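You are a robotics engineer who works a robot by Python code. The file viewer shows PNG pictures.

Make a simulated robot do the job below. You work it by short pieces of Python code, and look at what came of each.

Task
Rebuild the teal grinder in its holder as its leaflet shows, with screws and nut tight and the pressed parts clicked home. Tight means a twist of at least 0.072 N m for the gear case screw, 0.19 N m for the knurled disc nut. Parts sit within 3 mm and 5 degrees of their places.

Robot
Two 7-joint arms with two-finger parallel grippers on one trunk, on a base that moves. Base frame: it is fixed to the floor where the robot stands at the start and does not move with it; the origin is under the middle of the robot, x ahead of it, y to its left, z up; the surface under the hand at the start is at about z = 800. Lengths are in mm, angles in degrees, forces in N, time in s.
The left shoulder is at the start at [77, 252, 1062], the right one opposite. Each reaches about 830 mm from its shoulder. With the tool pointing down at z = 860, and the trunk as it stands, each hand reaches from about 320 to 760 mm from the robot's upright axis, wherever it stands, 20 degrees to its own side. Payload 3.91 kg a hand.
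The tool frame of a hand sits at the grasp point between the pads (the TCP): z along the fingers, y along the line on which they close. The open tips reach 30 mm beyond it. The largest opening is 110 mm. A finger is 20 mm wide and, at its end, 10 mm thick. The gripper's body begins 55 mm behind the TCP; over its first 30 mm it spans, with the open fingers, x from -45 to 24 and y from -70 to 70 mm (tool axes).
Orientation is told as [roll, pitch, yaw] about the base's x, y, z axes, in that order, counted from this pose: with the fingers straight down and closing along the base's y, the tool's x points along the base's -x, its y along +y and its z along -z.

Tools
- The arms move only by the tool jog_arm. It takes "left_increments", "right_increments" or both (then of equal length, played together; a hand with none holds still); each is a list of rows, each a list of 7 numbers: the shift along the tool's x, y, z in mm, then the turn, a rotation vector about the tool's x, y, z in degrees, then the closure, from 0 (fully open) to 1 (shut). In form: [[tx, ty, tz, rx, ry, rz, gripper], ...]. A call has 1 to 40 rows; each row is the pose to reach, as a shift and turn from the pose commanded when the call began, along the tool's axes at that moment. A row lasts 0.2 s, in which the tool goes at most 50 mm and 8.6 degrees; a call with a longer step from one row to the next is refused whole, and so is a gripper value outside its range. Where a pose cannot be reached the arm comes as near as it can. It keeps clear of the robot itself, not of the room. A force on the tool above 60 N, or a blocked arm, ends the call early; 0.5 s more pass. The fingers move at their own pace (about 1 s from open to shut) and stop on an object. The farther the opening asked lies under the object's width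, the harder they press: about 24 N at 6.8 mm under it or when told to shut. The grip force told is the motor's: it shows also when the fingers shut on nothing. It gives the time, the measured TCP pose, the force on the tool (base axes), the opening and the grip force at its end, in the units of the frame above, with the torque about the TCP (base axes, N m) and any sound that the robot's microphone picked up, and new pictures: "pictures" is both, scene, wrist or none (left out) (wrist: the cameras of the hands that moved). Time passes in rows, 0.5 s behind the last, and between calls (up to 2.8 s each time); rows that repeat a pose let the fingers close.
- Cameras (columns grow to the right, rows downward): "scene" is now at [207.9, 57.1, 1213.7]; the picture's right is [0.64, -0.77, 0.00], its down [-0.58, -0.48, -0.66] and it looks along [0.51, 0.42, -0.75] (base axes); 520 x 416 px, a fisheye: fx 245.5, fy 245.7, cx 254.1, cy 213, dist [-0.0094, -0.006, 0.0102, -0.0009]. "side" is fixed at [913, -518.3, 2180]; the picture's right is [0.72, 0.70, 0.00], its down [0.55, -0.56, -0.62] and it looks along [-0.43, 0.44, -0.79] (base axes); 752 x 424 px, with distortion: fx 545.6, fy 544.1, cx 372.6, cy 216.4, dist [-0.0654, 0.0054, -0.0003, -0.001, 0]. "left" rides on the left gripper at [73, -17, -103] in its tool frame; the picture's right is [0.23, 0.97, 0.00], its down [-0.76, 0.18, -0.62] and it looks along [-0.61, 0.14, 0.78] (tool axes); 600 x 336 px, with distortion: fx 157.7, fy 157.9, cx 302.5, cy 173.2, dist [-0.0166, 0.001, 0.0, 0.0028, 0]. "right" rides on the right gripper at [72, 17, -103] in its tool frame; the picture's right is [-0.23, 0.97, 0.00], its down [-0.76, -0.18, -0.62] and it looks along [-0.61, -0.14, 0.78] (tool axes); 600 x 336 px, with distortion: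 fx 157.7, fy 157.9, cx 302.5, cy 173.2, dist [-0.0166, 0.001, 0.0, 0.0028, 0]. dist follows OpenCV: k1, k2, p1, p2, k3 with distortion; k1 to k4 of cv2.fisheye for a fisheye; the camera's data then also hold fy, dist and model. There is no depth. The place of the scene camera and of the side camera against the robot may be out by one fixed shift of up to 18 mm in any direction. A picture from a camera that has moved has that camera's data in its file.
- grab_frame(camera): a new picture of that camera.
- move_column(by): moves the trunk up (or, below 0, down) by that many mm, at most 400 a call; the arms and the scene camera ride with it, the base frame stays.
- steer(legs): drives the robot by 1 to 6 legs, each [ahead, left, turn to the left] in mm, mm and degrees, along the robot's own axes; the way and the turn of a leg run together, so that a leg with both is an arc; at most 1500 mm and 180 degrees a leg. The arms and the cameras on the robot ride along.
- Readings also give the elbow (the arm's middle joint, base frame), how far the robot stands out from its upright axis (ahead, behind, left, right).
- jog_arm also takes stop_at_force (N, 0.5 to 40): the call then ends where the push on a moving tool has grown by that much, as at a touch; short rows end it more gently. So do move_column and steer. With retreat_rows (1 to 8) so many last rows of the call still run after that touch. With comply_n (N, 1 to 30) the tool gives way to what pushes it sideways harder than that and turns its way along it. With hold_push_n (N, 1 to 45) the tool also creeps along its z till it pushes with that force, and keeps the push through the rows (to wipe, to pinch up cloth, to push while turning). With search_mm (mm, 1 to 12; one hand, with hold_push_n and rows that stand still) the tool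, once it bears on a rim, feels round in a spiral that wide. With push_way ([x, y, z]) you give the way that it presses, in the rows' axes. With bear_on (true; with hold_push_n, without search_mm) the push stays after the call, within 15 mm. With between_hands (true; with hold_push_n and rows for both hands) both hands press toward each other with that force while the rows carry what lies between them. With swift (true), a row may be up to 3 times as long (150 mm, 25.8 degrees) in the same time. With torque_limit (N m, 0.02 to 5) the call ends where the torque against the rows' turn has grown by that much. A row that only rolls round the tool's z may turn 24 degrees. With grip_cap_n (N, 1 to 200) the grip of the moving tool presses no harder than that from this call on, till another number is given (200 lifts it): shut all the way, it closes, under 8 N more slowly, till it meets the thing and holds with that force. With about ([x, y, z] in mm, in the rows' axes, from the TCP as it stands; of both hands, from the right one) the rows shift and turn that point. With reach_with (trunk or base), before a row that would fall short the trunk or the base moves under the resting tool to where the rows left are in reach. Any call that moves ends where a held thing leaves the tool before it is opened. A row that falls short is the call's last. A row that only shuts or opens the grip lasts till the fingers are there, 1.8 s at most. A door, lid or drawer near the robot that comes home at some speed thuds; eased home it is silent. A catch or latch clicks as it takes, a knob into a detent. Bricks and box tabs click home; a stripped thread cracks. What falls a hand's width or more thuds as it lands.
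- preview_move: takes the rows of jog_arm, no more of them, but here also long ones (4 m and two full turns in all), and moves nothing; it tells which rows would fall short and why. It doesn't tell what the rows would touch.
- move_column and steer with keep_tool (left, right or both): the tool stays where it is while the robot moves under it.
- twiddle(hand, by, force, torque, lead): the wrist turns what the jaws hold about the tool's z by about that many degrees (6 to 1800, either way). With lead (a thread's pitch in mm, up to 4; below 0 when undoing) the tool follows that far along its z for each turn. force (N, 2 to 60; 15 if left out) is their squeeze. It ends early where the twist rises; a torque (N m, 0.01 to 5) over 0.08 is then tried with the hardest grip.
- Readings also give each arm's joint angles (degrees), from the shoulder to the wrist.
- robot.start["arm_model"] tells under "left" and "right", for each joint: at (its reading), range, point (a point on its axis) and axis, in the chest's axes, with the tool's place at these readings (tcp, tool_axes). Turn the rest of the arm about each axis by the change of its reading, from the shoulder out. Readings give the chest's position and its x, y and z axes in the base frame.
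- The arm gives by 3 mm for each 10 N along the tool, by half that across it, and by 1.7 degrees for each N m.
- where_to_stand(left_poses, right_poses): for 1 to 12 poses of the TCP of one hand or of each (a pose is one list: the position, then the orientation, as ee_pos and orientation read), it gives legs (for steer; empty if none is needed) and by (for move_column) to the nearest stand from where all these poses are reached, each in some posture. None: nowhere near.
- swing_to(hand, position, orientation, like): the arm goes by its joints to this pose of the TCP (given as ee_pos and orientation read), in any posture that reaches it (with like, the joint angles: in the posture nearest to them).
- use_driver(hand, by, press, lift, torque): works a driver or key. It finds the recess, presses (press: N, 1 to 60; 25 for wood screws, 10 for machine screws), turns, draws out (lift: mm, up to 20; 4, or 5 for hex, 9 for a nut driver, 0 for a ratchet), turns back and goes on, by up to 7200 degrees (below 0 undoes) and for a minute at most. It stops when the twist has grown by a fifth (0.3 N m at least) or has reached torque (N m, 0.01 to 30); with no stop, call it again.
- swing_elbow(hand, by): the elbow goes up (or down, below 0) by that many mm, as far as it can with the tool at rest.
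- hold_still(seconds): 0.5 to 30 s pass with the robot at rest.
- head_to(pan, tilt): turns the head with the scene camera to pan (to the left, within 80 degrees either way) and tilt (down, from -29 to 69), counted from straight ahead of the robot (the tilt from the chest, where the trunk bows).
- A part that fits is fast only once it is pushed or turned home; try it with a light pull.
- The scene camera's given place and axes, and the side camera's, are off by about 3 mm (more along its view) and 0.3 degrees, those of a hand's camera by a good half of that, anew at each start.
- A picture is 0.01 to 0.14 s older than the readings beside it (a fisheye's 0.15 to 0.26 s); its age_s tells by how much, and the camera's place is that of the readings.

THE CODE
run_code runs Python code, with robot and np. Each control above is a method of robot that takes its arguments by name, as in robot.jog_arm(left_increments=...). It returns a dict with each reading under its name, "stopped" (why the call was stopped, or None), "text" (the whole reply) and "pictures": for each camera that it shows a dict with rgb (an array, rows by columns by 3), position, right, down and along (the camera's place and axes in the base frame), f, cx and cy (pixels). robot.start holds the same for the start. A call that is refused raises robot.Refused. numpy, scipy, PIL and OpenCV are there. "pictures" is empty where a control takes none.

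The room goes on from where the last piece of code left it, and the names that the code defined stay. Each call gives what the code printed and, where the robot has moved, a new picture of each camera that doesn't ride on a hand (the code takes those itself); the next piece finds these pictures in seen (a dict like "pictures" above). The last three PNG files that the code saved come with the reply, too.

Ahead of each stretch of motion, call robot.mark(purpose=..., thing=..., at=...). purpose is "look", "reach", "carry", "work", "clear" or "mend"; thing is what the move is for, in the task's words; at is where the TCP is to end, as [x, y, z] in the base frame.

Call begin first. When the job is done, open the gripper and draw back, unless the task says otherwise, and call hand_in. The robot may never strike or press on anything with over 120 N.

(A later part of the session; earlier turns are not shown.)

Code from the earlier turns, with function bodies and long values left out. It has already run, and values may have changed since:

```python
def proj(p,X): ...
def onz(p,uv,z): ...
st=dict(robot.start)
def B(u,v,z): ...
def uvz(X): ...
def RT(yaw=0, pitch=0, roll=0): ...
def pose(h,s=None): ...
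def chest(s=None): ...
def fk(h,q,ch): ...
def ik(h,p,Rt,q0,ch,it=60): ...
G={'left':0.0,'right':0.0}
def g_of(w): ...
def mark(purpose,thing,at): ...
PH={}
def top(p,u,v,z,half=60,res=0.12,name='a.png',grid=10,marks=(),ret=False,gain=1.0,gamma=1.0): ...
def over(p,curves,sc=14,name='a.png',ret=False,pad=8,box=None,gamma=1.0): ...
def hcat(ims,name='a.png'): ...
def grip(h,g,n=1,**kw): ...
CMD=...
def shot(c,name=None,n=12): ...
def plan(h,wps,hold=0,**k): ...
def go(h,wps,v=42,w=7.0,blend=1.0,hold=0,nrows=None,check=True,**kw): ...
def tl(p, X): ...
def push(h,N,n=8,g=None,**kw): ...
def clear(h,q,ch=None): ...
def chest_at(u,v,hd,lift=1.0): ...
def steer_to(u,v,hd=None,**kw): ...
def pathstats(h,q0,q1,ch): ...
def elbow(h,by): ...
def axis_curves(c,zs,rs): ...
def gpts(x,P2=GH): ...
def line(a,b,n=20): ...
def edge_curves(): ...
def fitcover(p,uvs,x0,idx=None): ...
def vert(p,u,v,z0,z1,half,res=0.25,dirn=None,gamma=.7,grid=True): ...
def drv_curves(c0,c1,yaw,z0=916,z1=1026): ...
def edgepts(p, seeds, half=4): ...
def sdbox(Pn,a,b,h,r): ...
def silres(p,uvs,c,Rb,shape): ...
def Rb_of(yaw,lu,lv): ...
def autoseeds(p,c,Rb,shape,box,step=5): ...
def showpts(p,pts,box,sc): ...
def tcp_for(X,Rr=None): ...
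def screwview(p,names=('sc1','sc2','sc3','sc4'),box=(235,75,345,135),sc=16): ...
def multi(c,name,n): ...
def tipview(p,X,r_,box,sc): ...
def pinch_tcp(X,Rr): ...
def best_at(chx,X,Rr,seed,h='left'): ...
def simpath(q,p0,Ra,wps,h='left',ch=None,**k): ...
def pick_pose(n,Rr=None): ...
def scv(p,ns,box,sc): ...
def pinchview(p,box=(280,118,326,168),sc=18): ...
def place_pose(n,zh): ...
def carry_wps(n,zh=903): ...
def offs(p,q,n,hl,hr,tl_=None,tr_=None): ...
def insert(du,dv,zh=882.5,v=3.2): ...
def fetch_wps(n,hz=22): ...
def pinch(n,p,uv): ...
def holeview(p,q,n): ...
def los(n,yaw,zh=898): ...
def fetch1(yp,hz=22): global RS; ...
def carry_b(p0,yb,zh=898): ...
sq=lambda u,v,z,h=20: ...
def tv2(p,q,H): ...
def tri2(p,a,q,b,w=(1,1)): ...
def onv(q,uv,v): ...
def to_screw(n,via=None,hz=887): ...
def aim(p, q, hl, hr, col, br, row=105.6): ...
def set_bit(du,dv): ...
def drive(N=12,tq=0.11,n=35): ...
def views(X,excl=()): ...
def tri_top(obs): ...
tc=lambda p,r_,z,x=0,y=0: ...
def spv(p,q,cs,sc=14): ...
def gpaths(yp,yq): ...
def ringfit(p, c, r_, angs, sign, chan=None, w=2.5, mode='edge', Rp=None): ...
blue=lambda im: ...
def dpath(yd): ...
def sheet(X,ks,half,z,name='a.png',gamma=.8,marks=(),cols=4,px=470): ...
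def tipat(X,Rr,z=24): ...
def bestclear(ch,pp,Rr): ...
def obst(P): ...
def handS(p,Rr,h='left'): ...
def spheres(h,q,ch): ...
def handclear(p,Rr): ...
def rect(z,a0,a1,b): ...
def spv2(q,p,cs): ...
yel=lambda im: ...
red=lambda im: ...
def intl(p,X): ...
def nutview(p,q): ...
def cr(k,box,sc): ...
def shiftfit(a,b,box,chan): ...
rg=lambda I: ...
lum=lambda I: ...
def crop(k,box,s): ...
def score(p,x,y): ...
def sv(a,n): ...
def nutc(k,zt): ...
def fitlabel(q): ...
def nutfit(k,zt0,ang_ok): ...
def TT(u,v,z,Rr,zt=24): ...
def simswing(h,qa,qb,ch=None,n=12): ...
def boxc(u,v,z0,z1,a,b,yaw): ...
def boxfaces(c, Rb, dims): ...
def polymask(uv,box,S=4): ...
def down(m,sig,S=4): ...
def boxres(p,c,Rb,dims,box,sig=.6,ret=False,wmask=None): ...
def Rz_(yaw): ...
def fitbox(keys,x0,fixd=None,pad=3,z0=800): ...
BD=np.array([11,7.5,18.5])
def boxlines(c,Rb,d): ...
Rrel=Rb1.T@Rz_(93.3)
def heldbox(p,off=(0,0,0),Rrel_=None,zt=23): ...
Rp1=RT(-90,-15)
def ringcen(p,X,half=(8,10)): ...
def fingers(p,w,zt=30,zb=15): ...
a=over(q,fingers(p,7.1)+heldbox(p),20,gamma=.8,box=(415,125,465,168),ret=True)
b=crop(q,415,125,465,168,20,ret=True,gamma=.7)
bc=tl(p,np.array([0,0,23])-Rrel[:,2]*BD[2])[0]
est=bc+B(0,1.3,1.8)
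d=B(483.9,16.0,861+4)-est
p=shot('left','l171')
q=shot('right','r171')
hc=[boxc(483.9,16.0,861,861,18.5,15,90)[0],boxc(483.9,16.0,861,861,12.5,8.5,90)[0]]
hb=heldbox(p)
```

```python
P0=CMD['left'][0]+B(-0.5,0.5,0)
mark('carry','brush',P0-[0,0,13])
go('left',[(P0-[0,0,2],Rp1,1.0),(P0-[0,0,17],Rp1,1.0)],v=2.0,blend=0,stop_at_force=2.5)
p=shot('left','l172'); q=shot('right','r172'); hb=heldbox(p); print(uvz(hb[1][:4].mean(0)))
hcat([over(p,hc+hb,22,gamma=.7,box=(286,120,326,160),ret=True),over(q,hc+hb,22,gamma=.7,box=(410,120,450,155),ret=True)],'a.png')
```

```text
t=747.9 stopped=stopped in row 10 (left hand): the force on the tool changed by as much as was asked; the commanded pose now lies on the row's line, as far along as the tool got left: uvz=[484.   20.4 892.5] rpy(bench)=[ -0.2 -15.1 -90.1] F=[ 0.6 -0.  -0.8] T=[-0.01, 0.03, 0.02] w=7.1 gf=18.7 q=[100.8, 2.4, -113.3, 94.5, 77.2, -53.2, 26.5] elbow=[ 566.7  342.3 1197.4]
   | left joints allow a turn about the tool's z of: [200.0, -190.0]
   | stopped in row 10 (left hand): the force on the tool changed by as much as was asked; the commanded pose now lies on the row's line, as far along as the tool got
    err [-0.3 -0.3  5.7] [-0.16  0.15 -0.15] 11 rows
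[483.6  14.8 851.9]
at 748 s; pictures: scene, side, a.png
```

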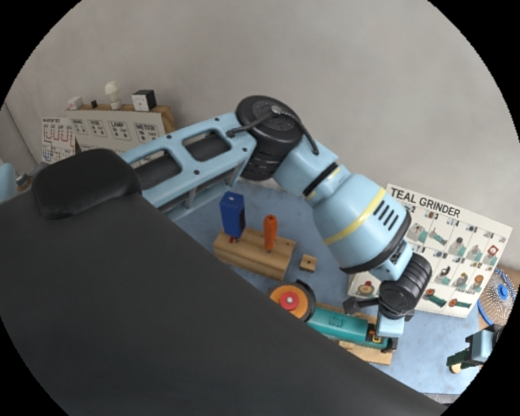

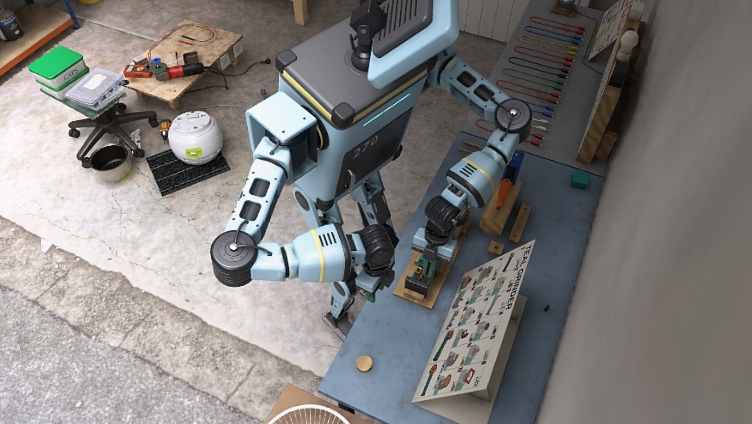

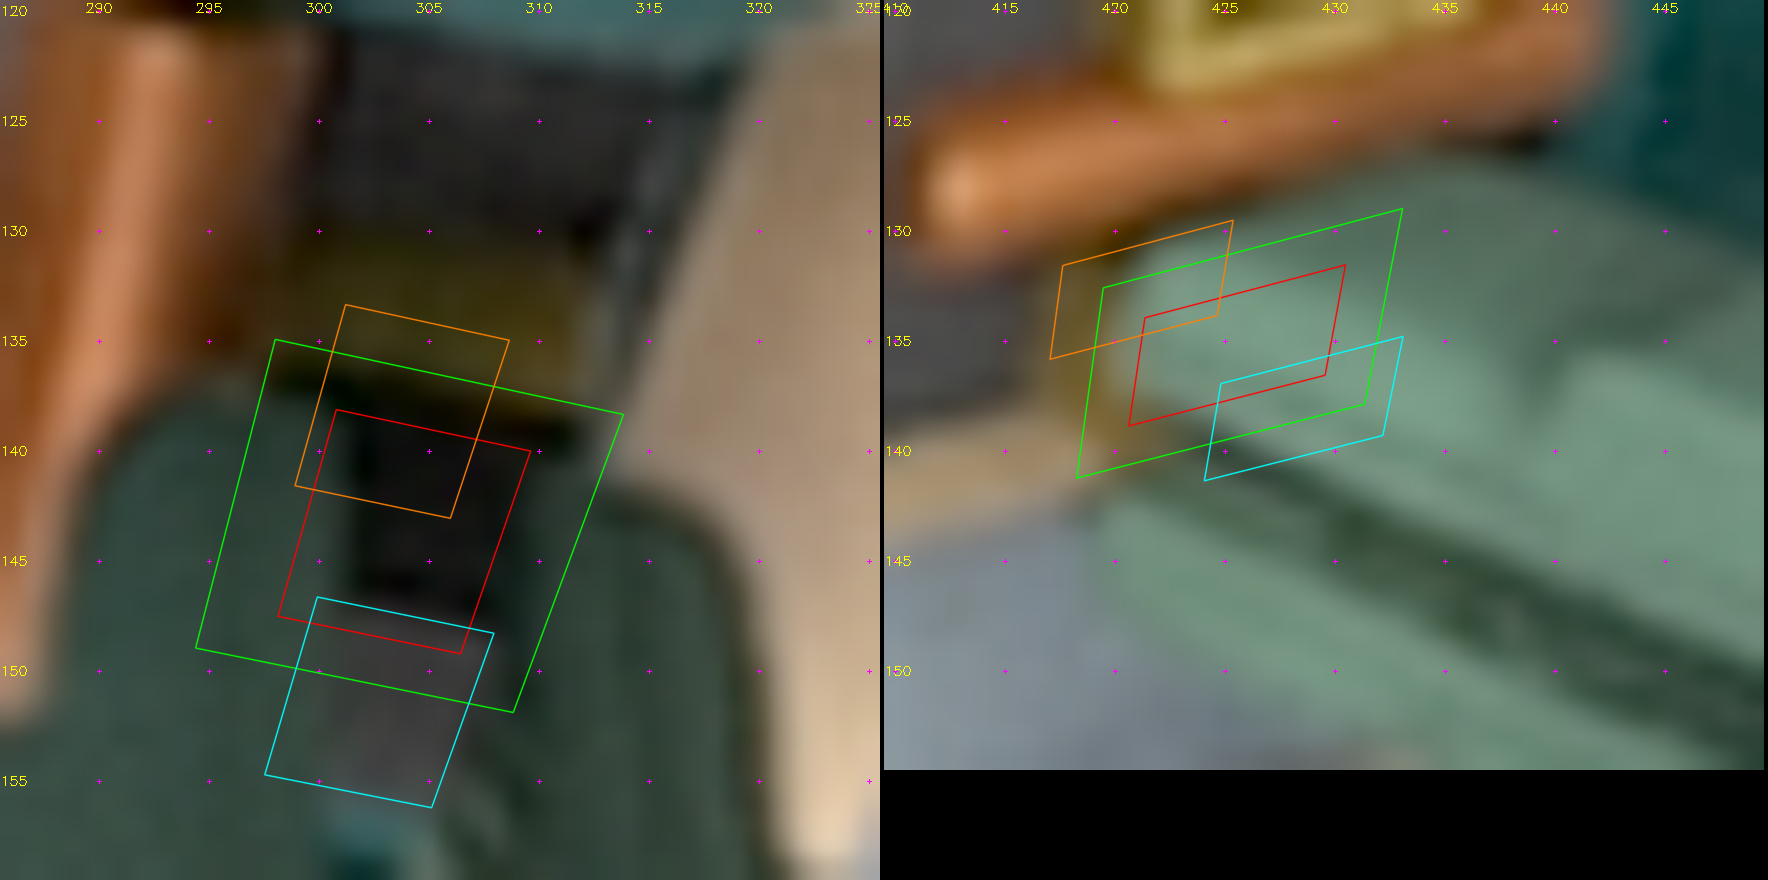

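```python
mark('work','brush',pose('left')[0]-[0,0,1])
dn=[float(x) for x in pose('left')[1].T@np.array([0,0,-1.])]
r=push('left',9,n=6,push_way=dn)
p=shot('left','l173'); q=shot('right','r173'); hb=heldbox(p); print(uvz(hb[1][:4].mean(0)))
hcat([over(p,hc+hb,22,gamma=.6,box=(286,120,326,160),ret=True),over(q,hc+hb,22,gamma=.7,box=(410,120,450,155),ret=True)],'a.png')
```

```text
t=749.5 stopped=None left: uvz=[484.   20.4 892.4] rpy(bench)=[ -0.1 -15.2 -90.1] F=[-0.5  1.6  6.9] T=[0.04, -0.01, -0.01] w=7.1 gf=18.7 q=[100.7, 2.4, -113.3, 94.4, 77.1, -53.2, 26.5] elbow=[ 566.7  342.3 1197.4]
   | left joints allow a turn about the tool's z of: [200.0, -190.0]
[483.5  15.  851.8]
at 750 s; pictures: scene, side, a.png
```

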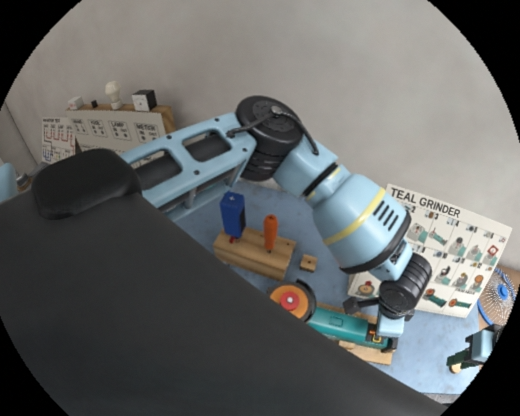

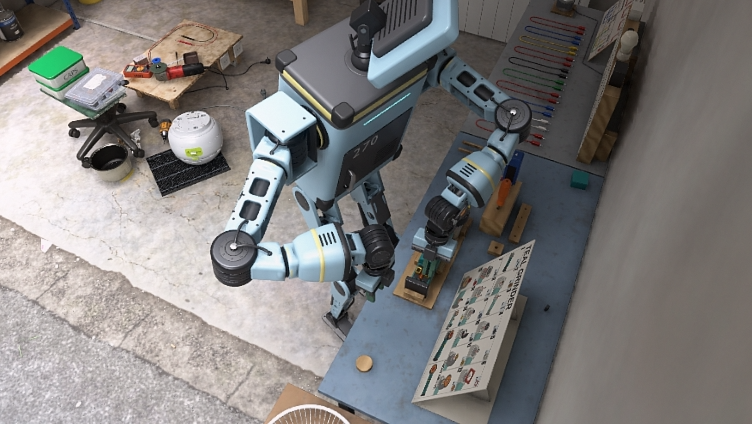

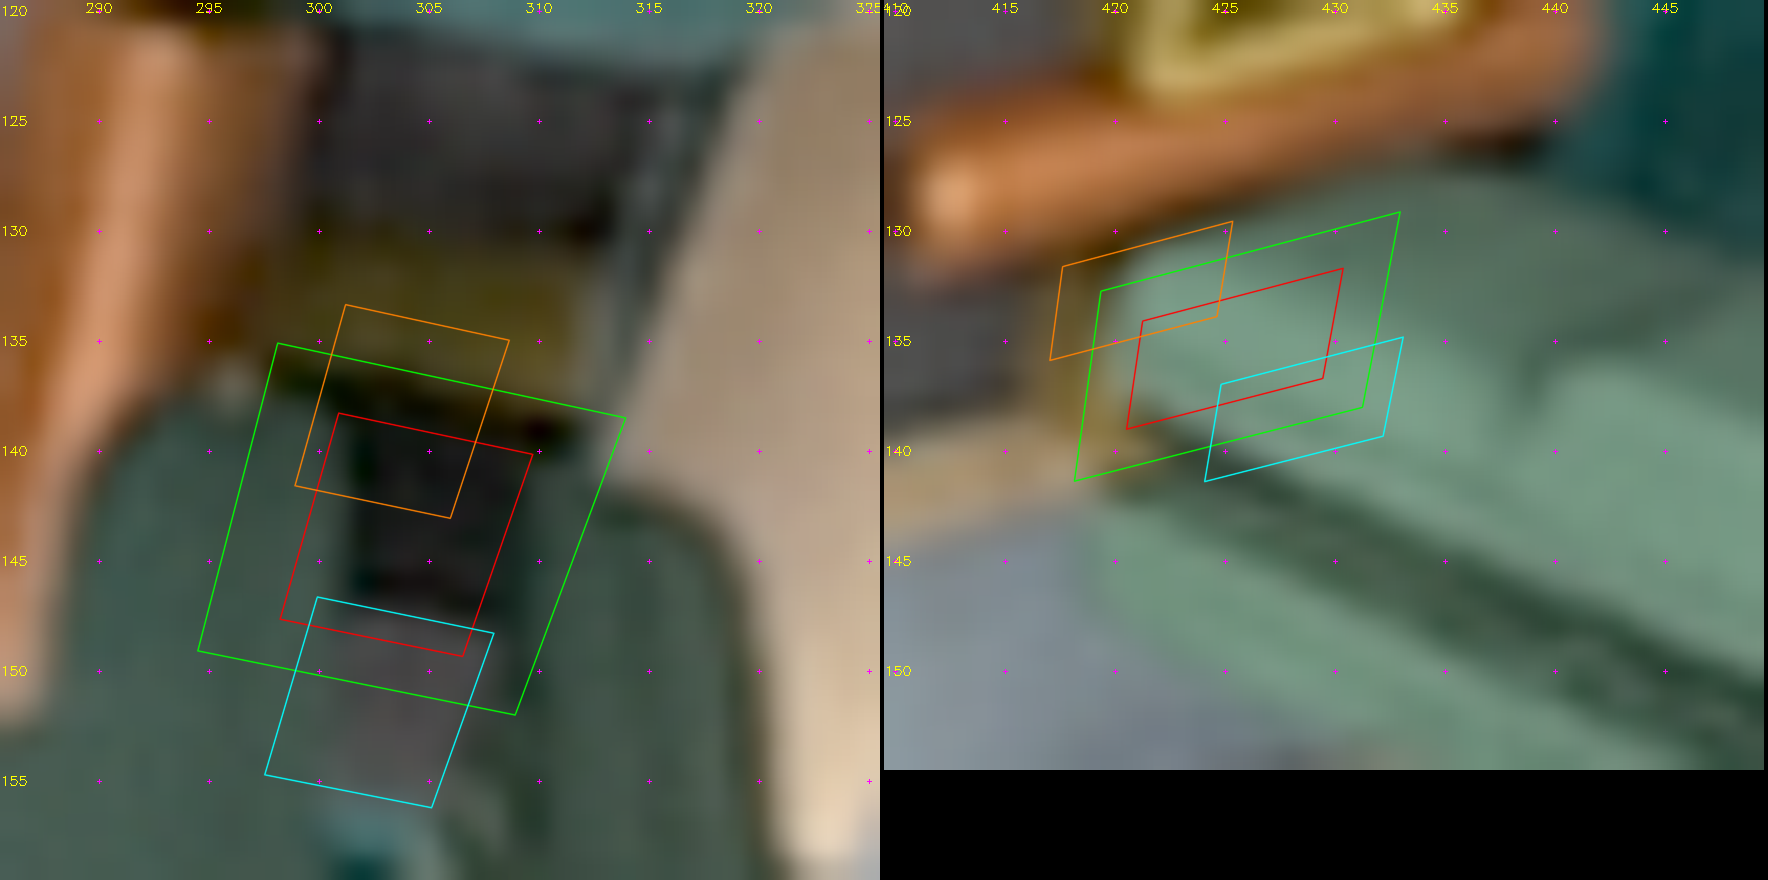

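```python
mark('clear','brush',pose('left')[0]+[0,0,14])
go('left',[(CMD['left'][0]+[0,0,3.0],Rp1,1.0)],nrows=1)
grip('left',g_of(14))
p=shot('left','l174'); q=shot('right','r174')
go('left',[(CMD['left'][0]+[0,0,12.5],Rp1,G['left'])],v=10)
p2=shot('left','l175'); q2=shot('right','r175')
bb=boxlines(B(483.7,16.3,853+9.25),Rz_(90),BD)
hcat([over(k,hc+bb,14,gamma=.6,box=(286,115,326,160),ret=True) for k in(p,p2)]+[over(q2,hc+bb,14,gamma=.7,box=(410,115,450,155),ret=True)],'a.png')
```

```text
t=750.1 stopped=None left: uvz=[483.7  20.3 892.5] rpy(bench)=[  0.3 -14.9 -90.2] F=[ 0.3 -0.3  0.2] T=[0.02, -0.04, 0.01] w=7.1 gf=18.2 q=[100.9, 2.3, -113.4, 94.6, 76.8, -53.5, 27.0] elbow=[ 568.1  341.2 1198.4]
   | left joints allow a turn about the tool's z of: [200.0, -190.0]
    err [-0.4  0.6  0. ] [ 0.19 -0.24 -0.12] 1 rows
t=750.7 stopped=None left: uvz=[483.8  20.5 892.7] rpy(bench)=[  0.2 -14.9 -90.2] F=[ 0.   0.6 -0.3] T=[-0.01, 0.01, 0.0] w=13.9 gf=0.1 q=[100.8, 2.3, -113.3, 94.6, 76.8, -53.5, 27.0] elbow=[ 569.   340.2 1198.5]
   | left joints allow a turn about the tool's z of: [200.0, -190.0]
t=751.7 stopped=None left: uvz=[484.1  21.5 905.5] rpy(bench)=[  0.2 -14.9 -90.2] F=[ 0.6  0.8 -0.1] T=[0.04, 0.03, -0.03] w=13.9 gf=0.0 q=[101.9, 2.8, -112.3, 95.6, 77.8, -54.5, 26.9] elbow=[ 571.7  343.2 1207.2]
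   | left joints allow a turn about the tool's z of: [200.0, -150.0]
    err [0.1 1.6 0.5] [ 0.16 -0.15 -0.15] 3 rows
at 752 s; pictures: scene, side, a.png
```

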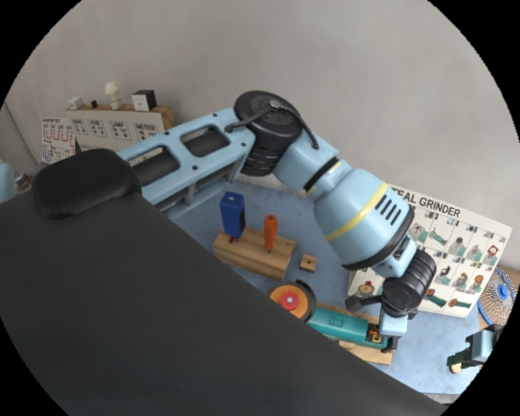

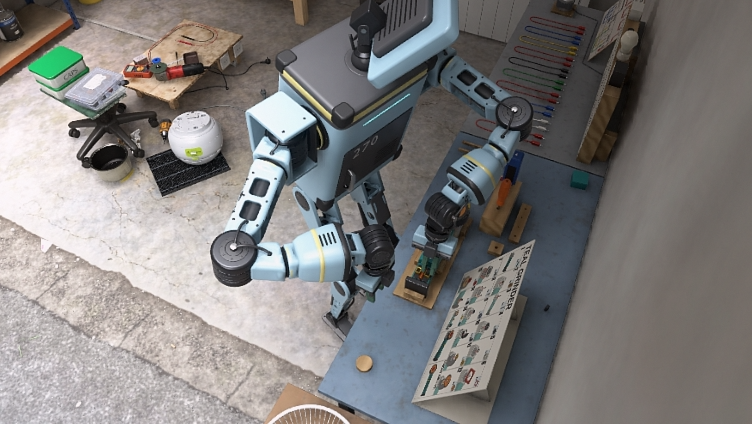

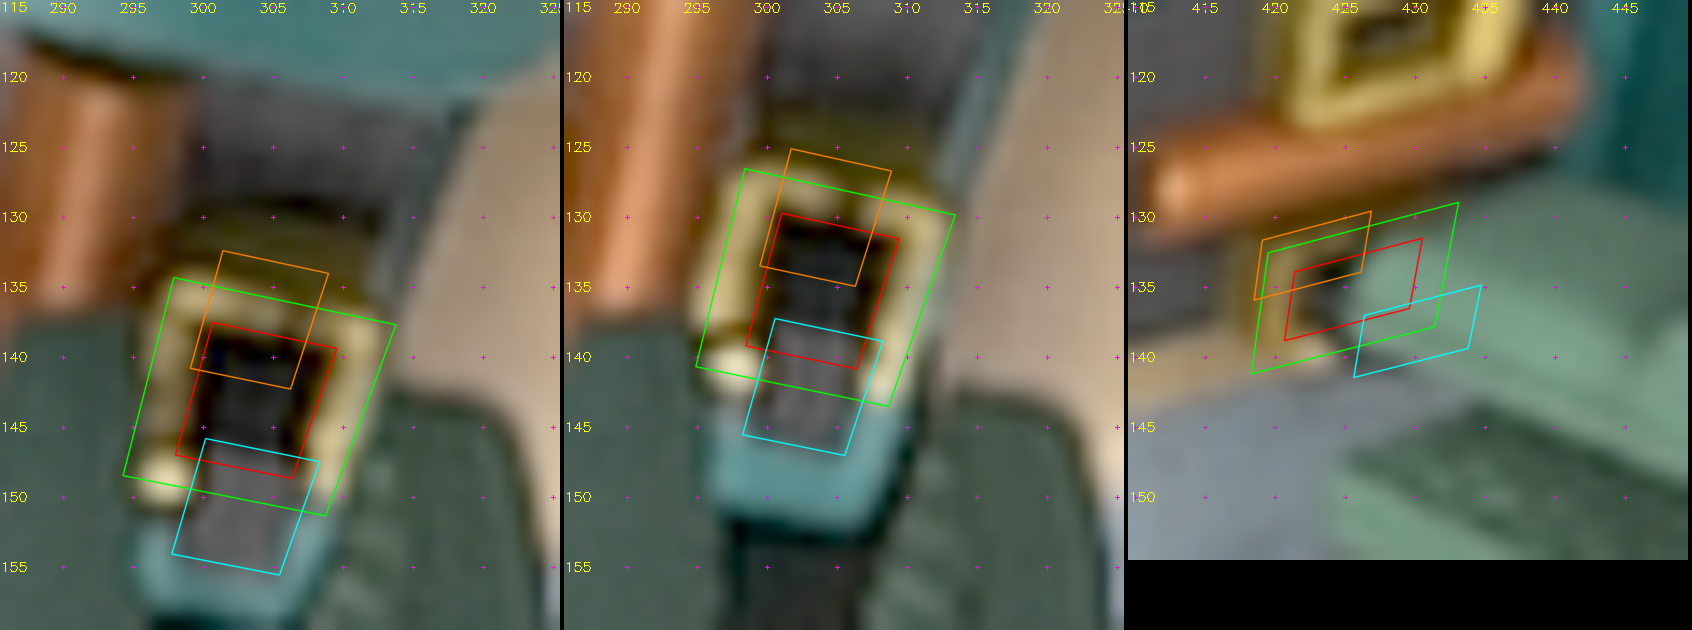

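```python
mark('work','brush',pose('left')[0]-[0,0,3])
grip('left',1.0)
dn=[float(x) for x in pose('left')[1].T@np.array([0,0,-1.])]
r=push('left',21,n=10,push_way=dn)
p=shot('left','l176'); q=shot('right','r176')
hcat([over(p,hc+bb,18,gamma=.6,box=(286,115,326,160),ret=True),over(q,hc+bb,18,gamma=.7,box=(410,115,450,155),ret=True)],'a.png')
```

```text
t=752.7 stopped=None left: uvz=[484.2  21.4 906. ] rpy(bench)=[  0.2 -14.9 -90.2] F=[ 0.3 -0.2 -0.1] T=[-0.01, -0.02, 0.05] w=0.1 gf=13.7 q=[102.0, 2.8, -112.3, 95.7, 77.8, -54.5, 26.9] elbow=[ 568.4  343.2 1207. ]
   | left joints allow a turn about the tool's z of: [200.0, -150.0]
t=754.9 stopped=None left: uvz=[484.3  22.4 902.6] rpy(bench)=[  0.4 -15.  -90.1] F=[-0.2  4.  22.1] T=[0.17, 0.07, 0.01] w=0.1 gf=13.3 q=[101.4, 2.8, -112.3, 95.3, 77.3, -54.4, 26.8] elbow=[ 568.4  343.  1202.9]
   | left joints allow a turn about the tool's z of: [200.0, -190.0]
at 755 s; pictures: scene, side, a.png
```

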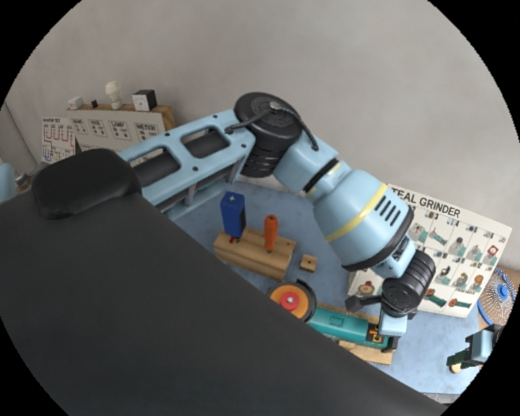

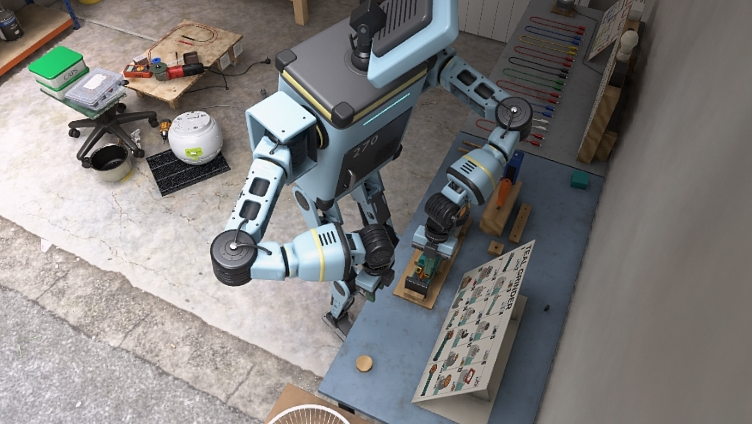

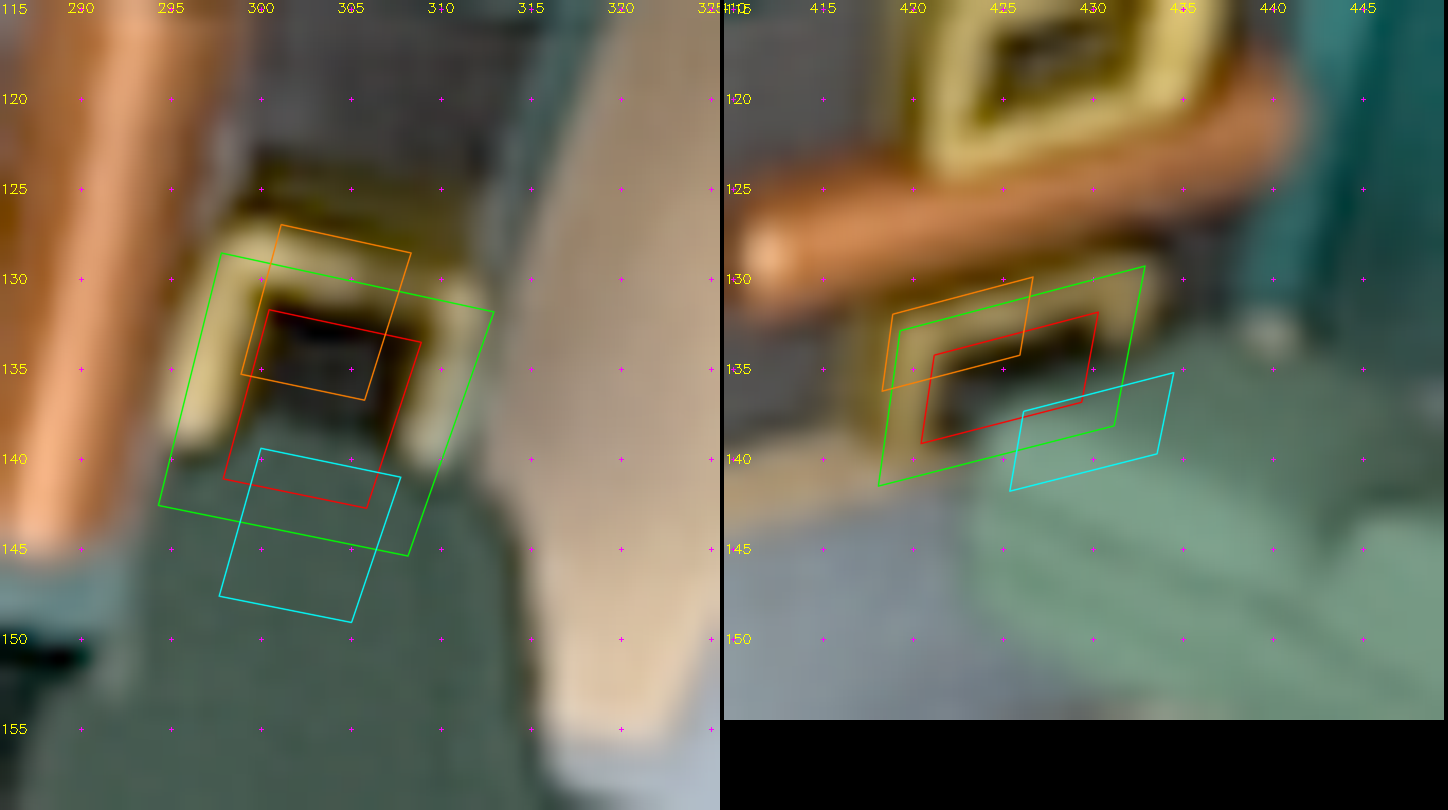

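```python
mark('clear','brush',B(490,40,965))
go('left',[(pose('left')[0]+[0,0,12],Rp1,1.0),(B(490,45,965),RT(-80,-13),g_of(10))],v=35)
p=shot('left','l177')
wall=np.array([B(880,v,800) for v in np.linspace(-20,330,30)]); 
edge=np.array([B(573.3,96.6,813)*(1-t)+B(725.2,100,1069)*t for t in np.linspace(0,1,30)]); topl=np.array([B(725.2,100-t,1069) for t in np.linspace(0,100,10)])
a=over(PH['l165'],[wall,edge,topl],3,box=(330,0,600,336),ret=True); b=over(PH['l166'],[wall,edge,topl],3,box=(180,0,500,336),ret=True)
hcat([a,b],'a.png')
s=shot('scene','s177'); d_=shot('side','d177')
hcat([over(s,[wall,edge,topl],7,box=(335,170,440,310),ret=True),over(d_,[wall,edge,topl],7,box=(470,200,600,340),ret=True)],'b.png')
```

```text
t=756.9 stopped=None left: uvz=[490.8  44.8 966.8] rpy(bench)=[ -0.  -13.  -79.8] F=[-0.5  0.8  0. ] T=[0.03, 0.02, 0.0] w=10.0 gf=0.1 q=[108.4, 7.2, -108.1, 103.2, 81.8, -61.4, 38.0] elbow=[ 578.8  365.1 1248.9]
   | left joints allow a turn about the tool's z of: [210.0, -160.0]
    err [ 0.8 -0.2  1.8] [0.  0.  0.2] 5 rows
at 757 s; pictures: scene, side, a.png, b.png
```

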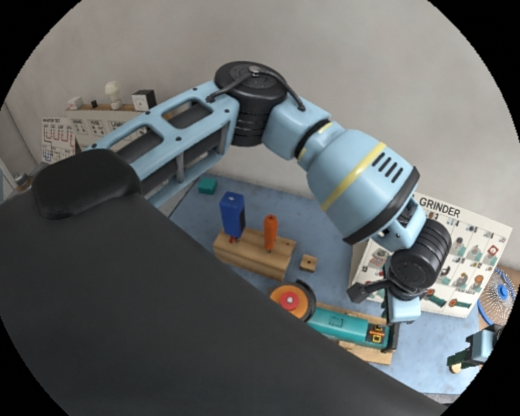

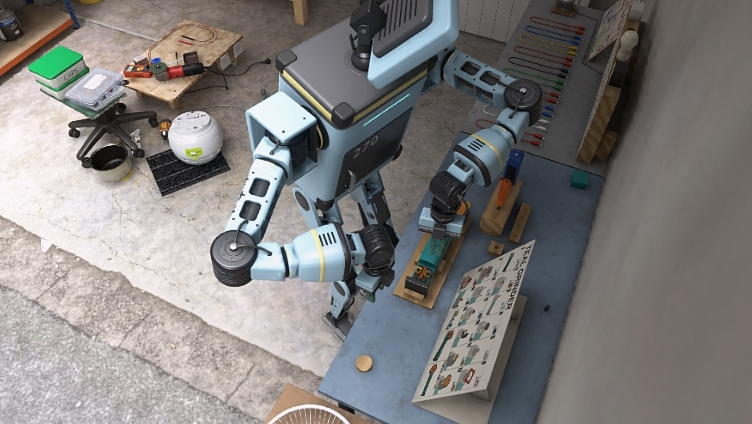

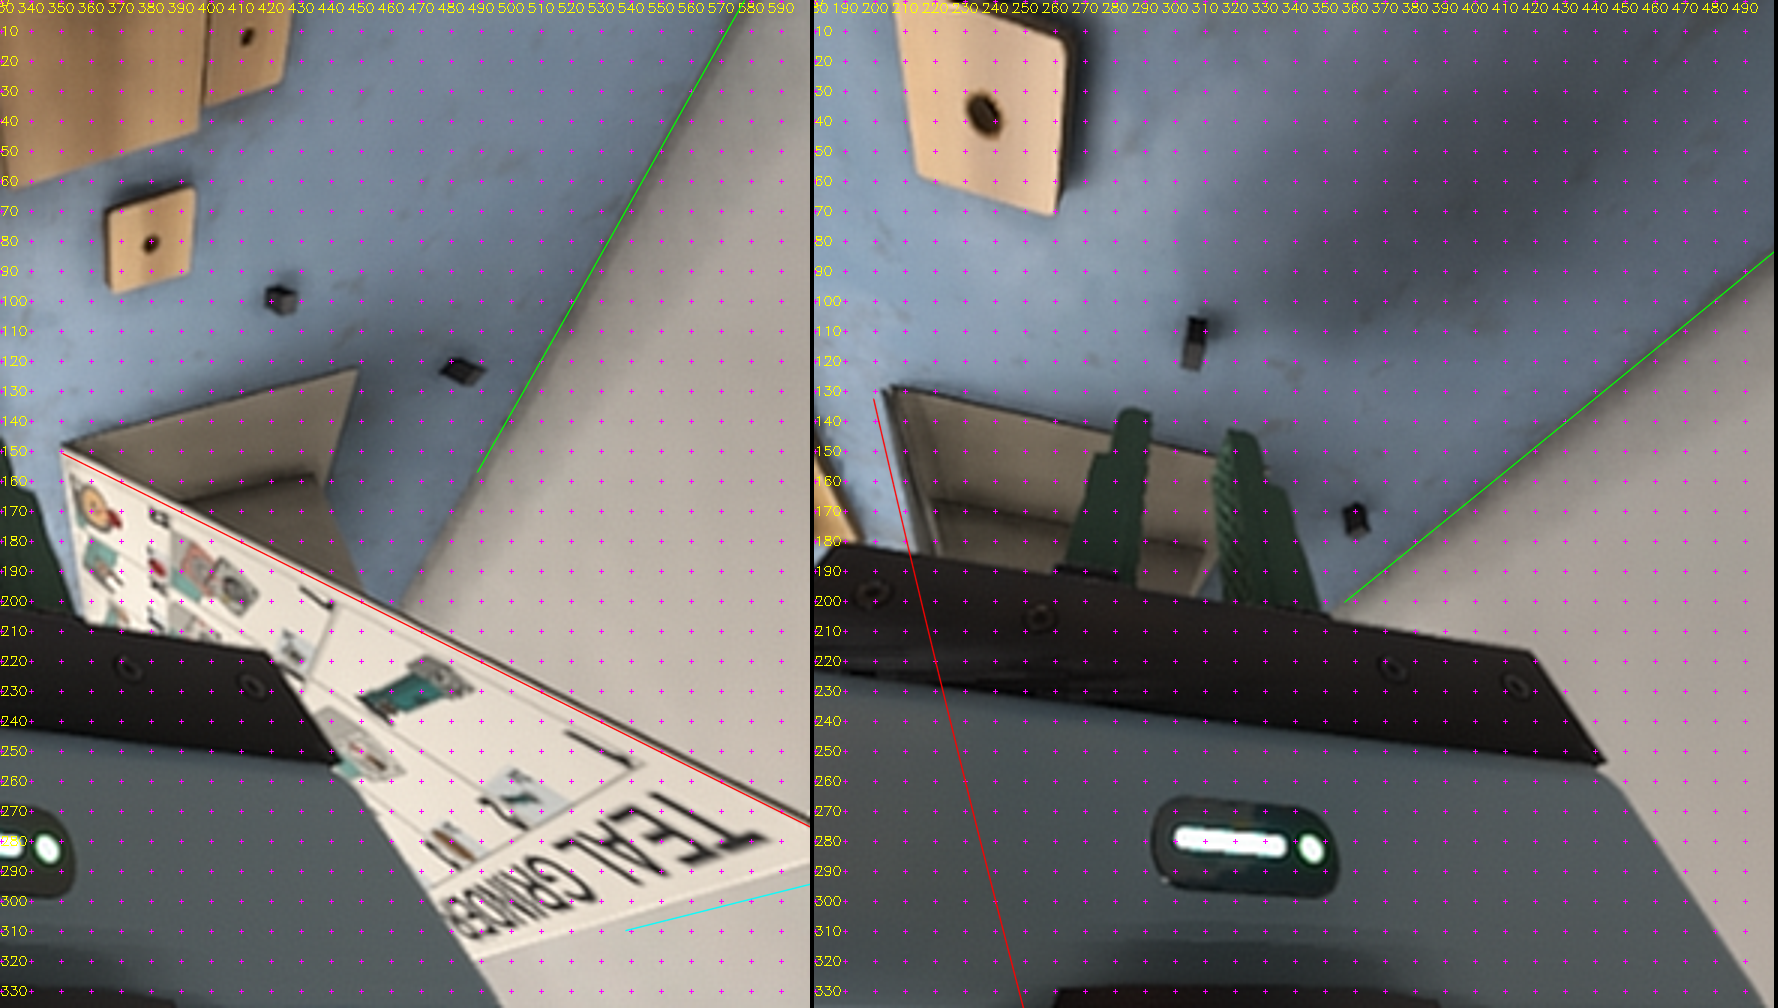

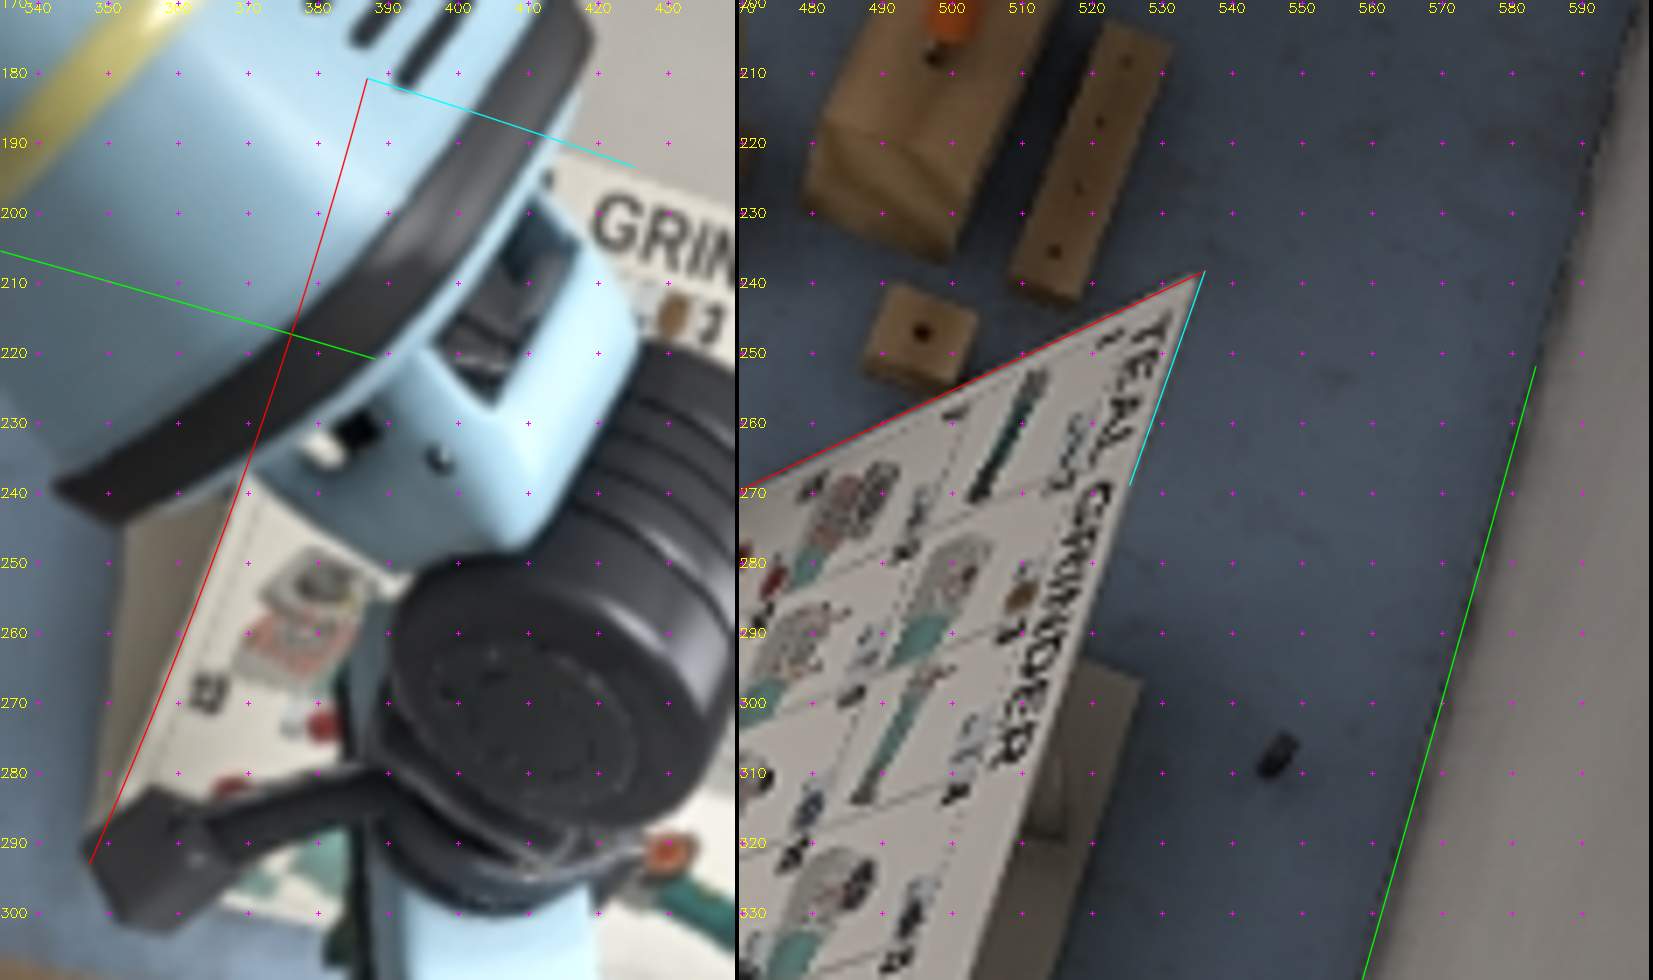

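```python
for stand in [(160,250,-58)]:
    ch=chest_at(*stand); print(stand)
    for ro in(0,-2,-4):
        print('    roll',ro,[(pi,bestclear(ch,*TT(823.9,84.2,818.5,RT(-23.2,pi,ro),23))) for pi in(-7,-8,-9,-10,-11)])
for ro in(0,-2,-4):
    for pi in (-8,-9,-10):
        P_,R_=TT(823.9,84.2,818.5,RT(-23.2,pi,ro),23); S_=handS(P_,R_)+[(P_+R_@np.array([0,0,-190.]),58,'wrist')]; Pn=np.array([s[0] for s in S_]); rr=np.array([s[1] for s in S_]); o=obst(Pn)
        print(ro,pi,{k:(round(float((d-rr).min())),S_[(d-rr).argmin()][2]) for k,d in o.items() if (d-rr).min()<60})
print(st['stands out'])
print(onz(d_,(262,388),760) if True else '')
```

```text
(160, 250, -58)
    roll 0 [(-7, (15, 'leaf', 1080, 1168, 79)), (-8, (15, 'leaf', 1080, 1118, 80)), (-9, (14, 'leaf', 1081, 1101, 81)), (-10, (13, 'leaf', 1081, 1101, 82)), (-11, (10, 'leaf', 1082, 1154, 83))]
    roll -2 [(-7, (14, 'wall', 1080, 1243, 80)), (-8, (16, 'leaf', 1081, 1218, 81)), (-9, (17, 'leaf', 1082, 1185, 82)), (-10, (16, 'leaf', 1082, 1185, 83)), (-11, (13, 'leaf', 1083, 1202, 83))]
    roll -4 [(-7, (13, 'wall', 1081, 1243, 80)), (-8, (15, 'wall', 1082, 1168, 81)), (-9, (16, 'wall', 1083, 1243, 82)), (-10, (18, 'wall', 1083, 1169, 83)), (-11, (17, 'leaf', 1084, 1218, 84))]
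0 -8 {'leaflet': (18, 'wrist'), 'leafback': (47, 'body'), 'wall': (17, 'lug')}
0 -9 {'leaflet': (16, 'wrist'), 'leafback': (46, 'body'), 'wall': (18, 'lug')}
0 -10 {'leaflet': (13, 'wrist'), 'leafback': (45, 'body'), 'wall': (20, 'lug')}
-2 -8 {'leaflet': (21, 'wrist'), 'leafback': (50, 'body'), 'wall': (16, 'lug')}
-2 -9 {'leaflet': (18, 'wrist'), 'leafback': (49, 'body'), 'wall': (17, 'lug')}
-2 -10 {'leaflet': (16, 'wrist'), 'leafback': (48, 'body'), 'wall': (19, 'lug')}
-4 -8 {'leaflet': (24, 'wrist'), 'leafback': (53, 'body'), 'wall': (14, 'lug')}
-4 -9 {'leaflet': (22, 'wrist'), 'leafback': (52, 'body'), 'wall': (16, 'lug')}
-4 -10 {'leaflet': (19, 'wrist'), 'leafback': (51, 'body'), 'wall': (17, 'lug')}
[439.0, 280.0, 329.0, 606.0]
[ 339.76534572 -349.46458482  760.        ]
at 757 s; pictures: none, as the robot has not moved
```

```python
Rb2=RT(-23.2,-8.5,-2); Pb2=tipat(B(823.9,84.2,818.5),Rb2,23); print(uvz(Pb2))
mark('reach','brush',Pb2)
steer_to(158,250,-57,keep_tool='left')
print(clear('left',st['left_joint angles']))
q=np.array(st['left_joint angles'])
pre2=Pb2+B(-4,42,42)
wl=[(B(520,150,1000),RT(-65,-11),g_of(16)),(B(640,215,1010),RT(-45,-9),g_of(22)),(B(770,215,960),RT(-28,-8.5,-2),g_of(22)),(B(808,165,905),Rb2,g_of(22)),(pre2,Rb2,g_of(22))]
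for n in range(1,6): print(simpath(q,*CMD['left'],wl[:n])[1:])
print(simpath(q,*CMD['left'],wl+[(Pb2+[0,0,16],Rb2,0),(Pb2,Rb2,0)]))
```

```text
[821.1  86.3 841.2]
leg [  2.6  19.2 -37.7] now [161.2 244.1   0. ] -56.7 None
t=762.8 stopped=None left: uvz=[490.2  44.6 966.3] rpy(bench)=[ -0.4 -12.9 -80.2] F=[ 0.4 -1.  -0.8] T=[-0.03, 0.01, 0.0] w=10.0 gf=0.0 q=[112.7, 45.4, -117.3, 134.8, 66.3, -65.9, 71.2] elbow=[ 706.7  270.6 1258.7]
t=762.8 stopped=None right: uvz=[ 125.4 -209.8  977.6] rpy(bench)=[ -0.   -0.2 -42.7] F=[-0.3  0.3  0.6] T=[0.02, 0.03, 0.0] w=32.7 gf=0.1 q=[98.6, 64.2, -96.2, 126.4, -98.7, 82.3, -131.3] elbow=[-182.6 -213.7 1214.4]
[(98, 'wall', 'elbow'), (132, 'leafback', 'body')]
((84, 'wall', 'elbow', (np.float64(518.0), np.float64(143.0), np.float64(998.0))), np.float64(31.3), 1234)
((85, 'wall', 'elbow', (np.float64(516.0), np.float64(133.0), np.float64(994.0))), np.float64(28.8), 1226)
((61, 'leaflet', 'body', (np.float64(731.0), np.float64(215.0), np.float64(975.0))), np.float64(28.3), 1224)
((30, 'wall', 'lug', (np.float64(808.0), np.float64(165.0), np.float64(905.0))), np.float64(28.3), 1216)
((21, 'wall', 'lug', (np.float64(817.0), np.float64(128.0), np.float64(883.0))), np.float64(28.9), 1206)
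(array([  93.33100625,   59.99808265, -111.06342342,   81.00310859,
         81.74502515,  -52.99782883,   59.92481456]), (13, 'leaflet', 'wrist', (np.float64(820.0), np.float64(94.0), np.float64(861.0))), np.float64(28.6), 1186)
at 763 s; pictures: scene, side
```

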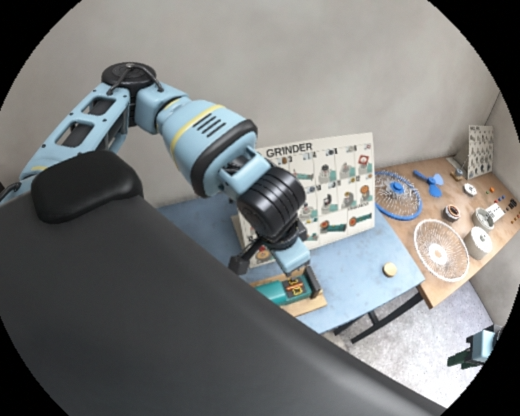

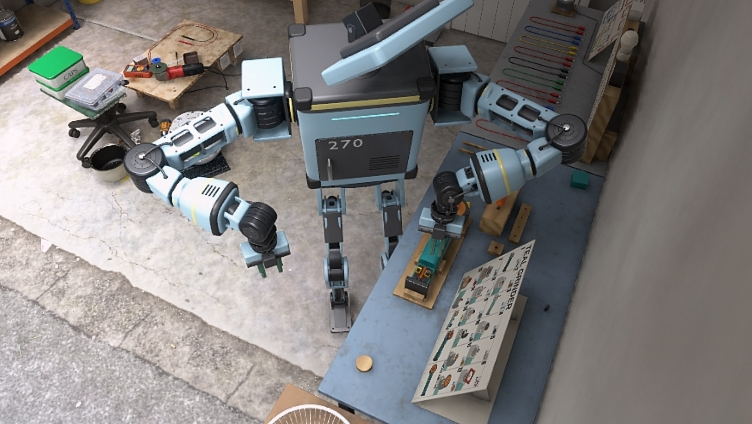

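```python
pre2=Pb2+B(-3,40,30)
wl=[(B(560,85,990),RT(-68,-6),g_of(16)),(B(645,170,1000),RT(-50,-5),g_of(22)),(B(765,215,960),RT(-30,-8,-2),g_of(22)),(B(810,175,900),Rb2,g_of(22)),(pre2,Rb2,g_of(22))]
for n in range(1,6): print(simpath(q,*CMD['left'],wl[:n])[1:])
rows,path=plan('left',wl); print(robot.preview_move(left_increments=rows)['text'][:300])
qq=q
for P_,R_,g_ in path:
    qq,e=ik('left',P_,R_,qq,chest(),30); print(uvz(P_).round(),qq.round(),clear('left',qq),uvz(fk('left',qq,chest())[2][3]).round())
print(simpath(qq,pre2,Rb2,[(Pb2+B(0,12,16),Rb2,0),(Pb2+[0,0,10],Rb2,0),(Pb2,Rb2,0)]))
```

```text
((84, 'leaflet', 'body', (np.float64(560.0), np.float64(85.0), np.float64(990.0))), np.float64(0.1), 1269)
((57, 'leaflet', 'lug', (np.float64(638.0), np.float64(164.0), np.float64(999.0))), np.float64(0.2), 1243)
((48, 'leaflet', 'body', (np.float64(729.0), np.float64(202.0), np.float64(972.0))), np.float64(0.2), 1222)
((28, 'wall', 'lug', (np.float64(810.0), np.float64(175.0), np.float64(900.0))), np.float64(0.2), 1232)
((20, 'wall', 'lug', (np.float64(818.0), np.float64(126.0), np.float64(871.0))), np.float64(0.3), 1228)
every row is in reach
[499.  50. 969.] [ 114.   47. -117.  135.   68.  -66.   70.] [(95, 'wall', 'elbow'), (126, 'leaflet', 'body')] [ 711.  280. 1260.]
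[524.  64. 978.] [ 116.   52. -118.  134.   73.  -67.   68.] [(90, 'wall', 'elbow'), (109, 'leaflet', 'body')] [ 716.  308. 1265.]
[556.  84. 988.] [ 119.   58. -119.  134.   78.  -70.   65.] [(86, 'leaflet', 'body'), (86, 'wall', 'elbow')] [ 720.  345. 1269.]
[585. 110. 993.] [ 121.   65. -120.  134.   80.  -72.   63.] [(68, 'leaflet', 'body'), (87, 'wall', 'elbow')] [ 719.  388. 1265.]
[614. 139. 996.] [ 123.   73. -121.  134.   80.  -75.   62.] [(67, 'leaflet', 'body'), (93, 'wall', 'elbow')] [ 714.  433. 1256.]
[643. 165. 998.] [ 124.   81. -121.  133.   80.  -77.   59.] [(54, 'leaflet', 'lug'), (103, 'wall', 'elbow')] [ 703.  473. 1245.]
[677. 182. 989.] [ 124.   86. -122.  130.   79.  -76.   57.] [(49, 'leaflet', 'lug'), (104, 'orange', 'cam')] [ 693.  498. 1235.]
[713. 196. 977.] [ 124.   89. -123.  125.   78.  -74.   56.] [(45, 'leaflet', 'body'), (93, 'orange', 'cam')] [ 685.  514. 1228.]
[748. 208. 965.] [ 123.   90. -123.  119.   77.  -72.   55.] [(55, 'leaflet', 'body'), (85, 'wall', 'body')] [ 681.  522. 1224.]
[776. 204. 944.] [ 121.   88. -125.  112.   77.  -66.   56.] [(60, 'leaflet', 'body'), (60, 'wall', 'body')] [ 688.  508. 1227.]
[798. 185. 916.] [ 118.   81. -128.  105.   79.  -60.   59.] [(40, 'wall', 'lug'), (61, 'leaflet', 'body')] [ 703.  474. 1232.]
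[812. 159. 892.] [ 114.   73. -129.   97.   81.  -54.   61.] [(26, 'wall', 'lug'), (41, 'leaflet', 'wrist')] [ 714.  434. 1234.]
[817. 135. 876.] [ 111.   68. -129.   92.   84.  -51.   61.] [(21, 'wall', 'lug'), (26, 'leaflet', 'wrist')] [ 720.  401. 1231.]
[818. 126. 871.] [ 110.   66. -129.   90.   85.  -50.   61.] [(19, 'wall', 'lug'), (22, 'leaflet', 'wrist')] [ 721.  390. 1229.]
(array([ 103.64666395,   56.96176228, -127.60568717,   81.03859096,
         88.5631091 ,  -46.34135962,   60.70485994]), (15, 'leaflet', 'fore', (np.float64(821.0), np.float64(86.0), np.float64(841.0))), np.float64(0.2), 1212)
at 763 s; pictures: scene, side
```

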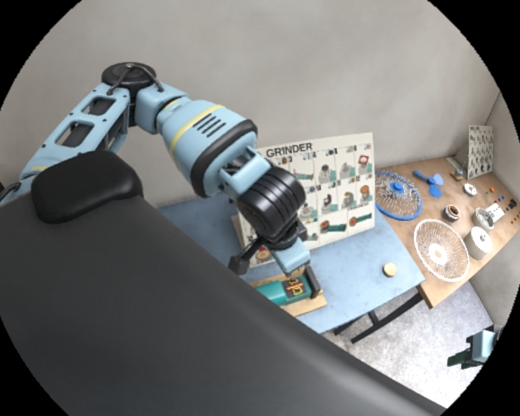

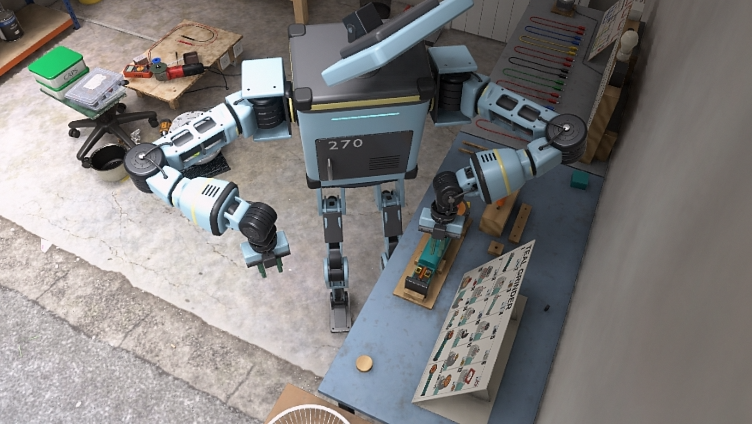

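```python
p=shot('left','l178')
hc2=[boxc(483.9,16.0,861,861,18.5,15,90)[0],boxc(455.9,16.0,861,861,18.5,15,90)[0]]
hcat([over(PH['l177'],hc2+bb[:1],14,gamma=.7,ret=True),over(p,hc2+bb[:1],14,gamma=.7,ret=True)],'a.png')
```

```text
at 763 s; pictures: a.png
```

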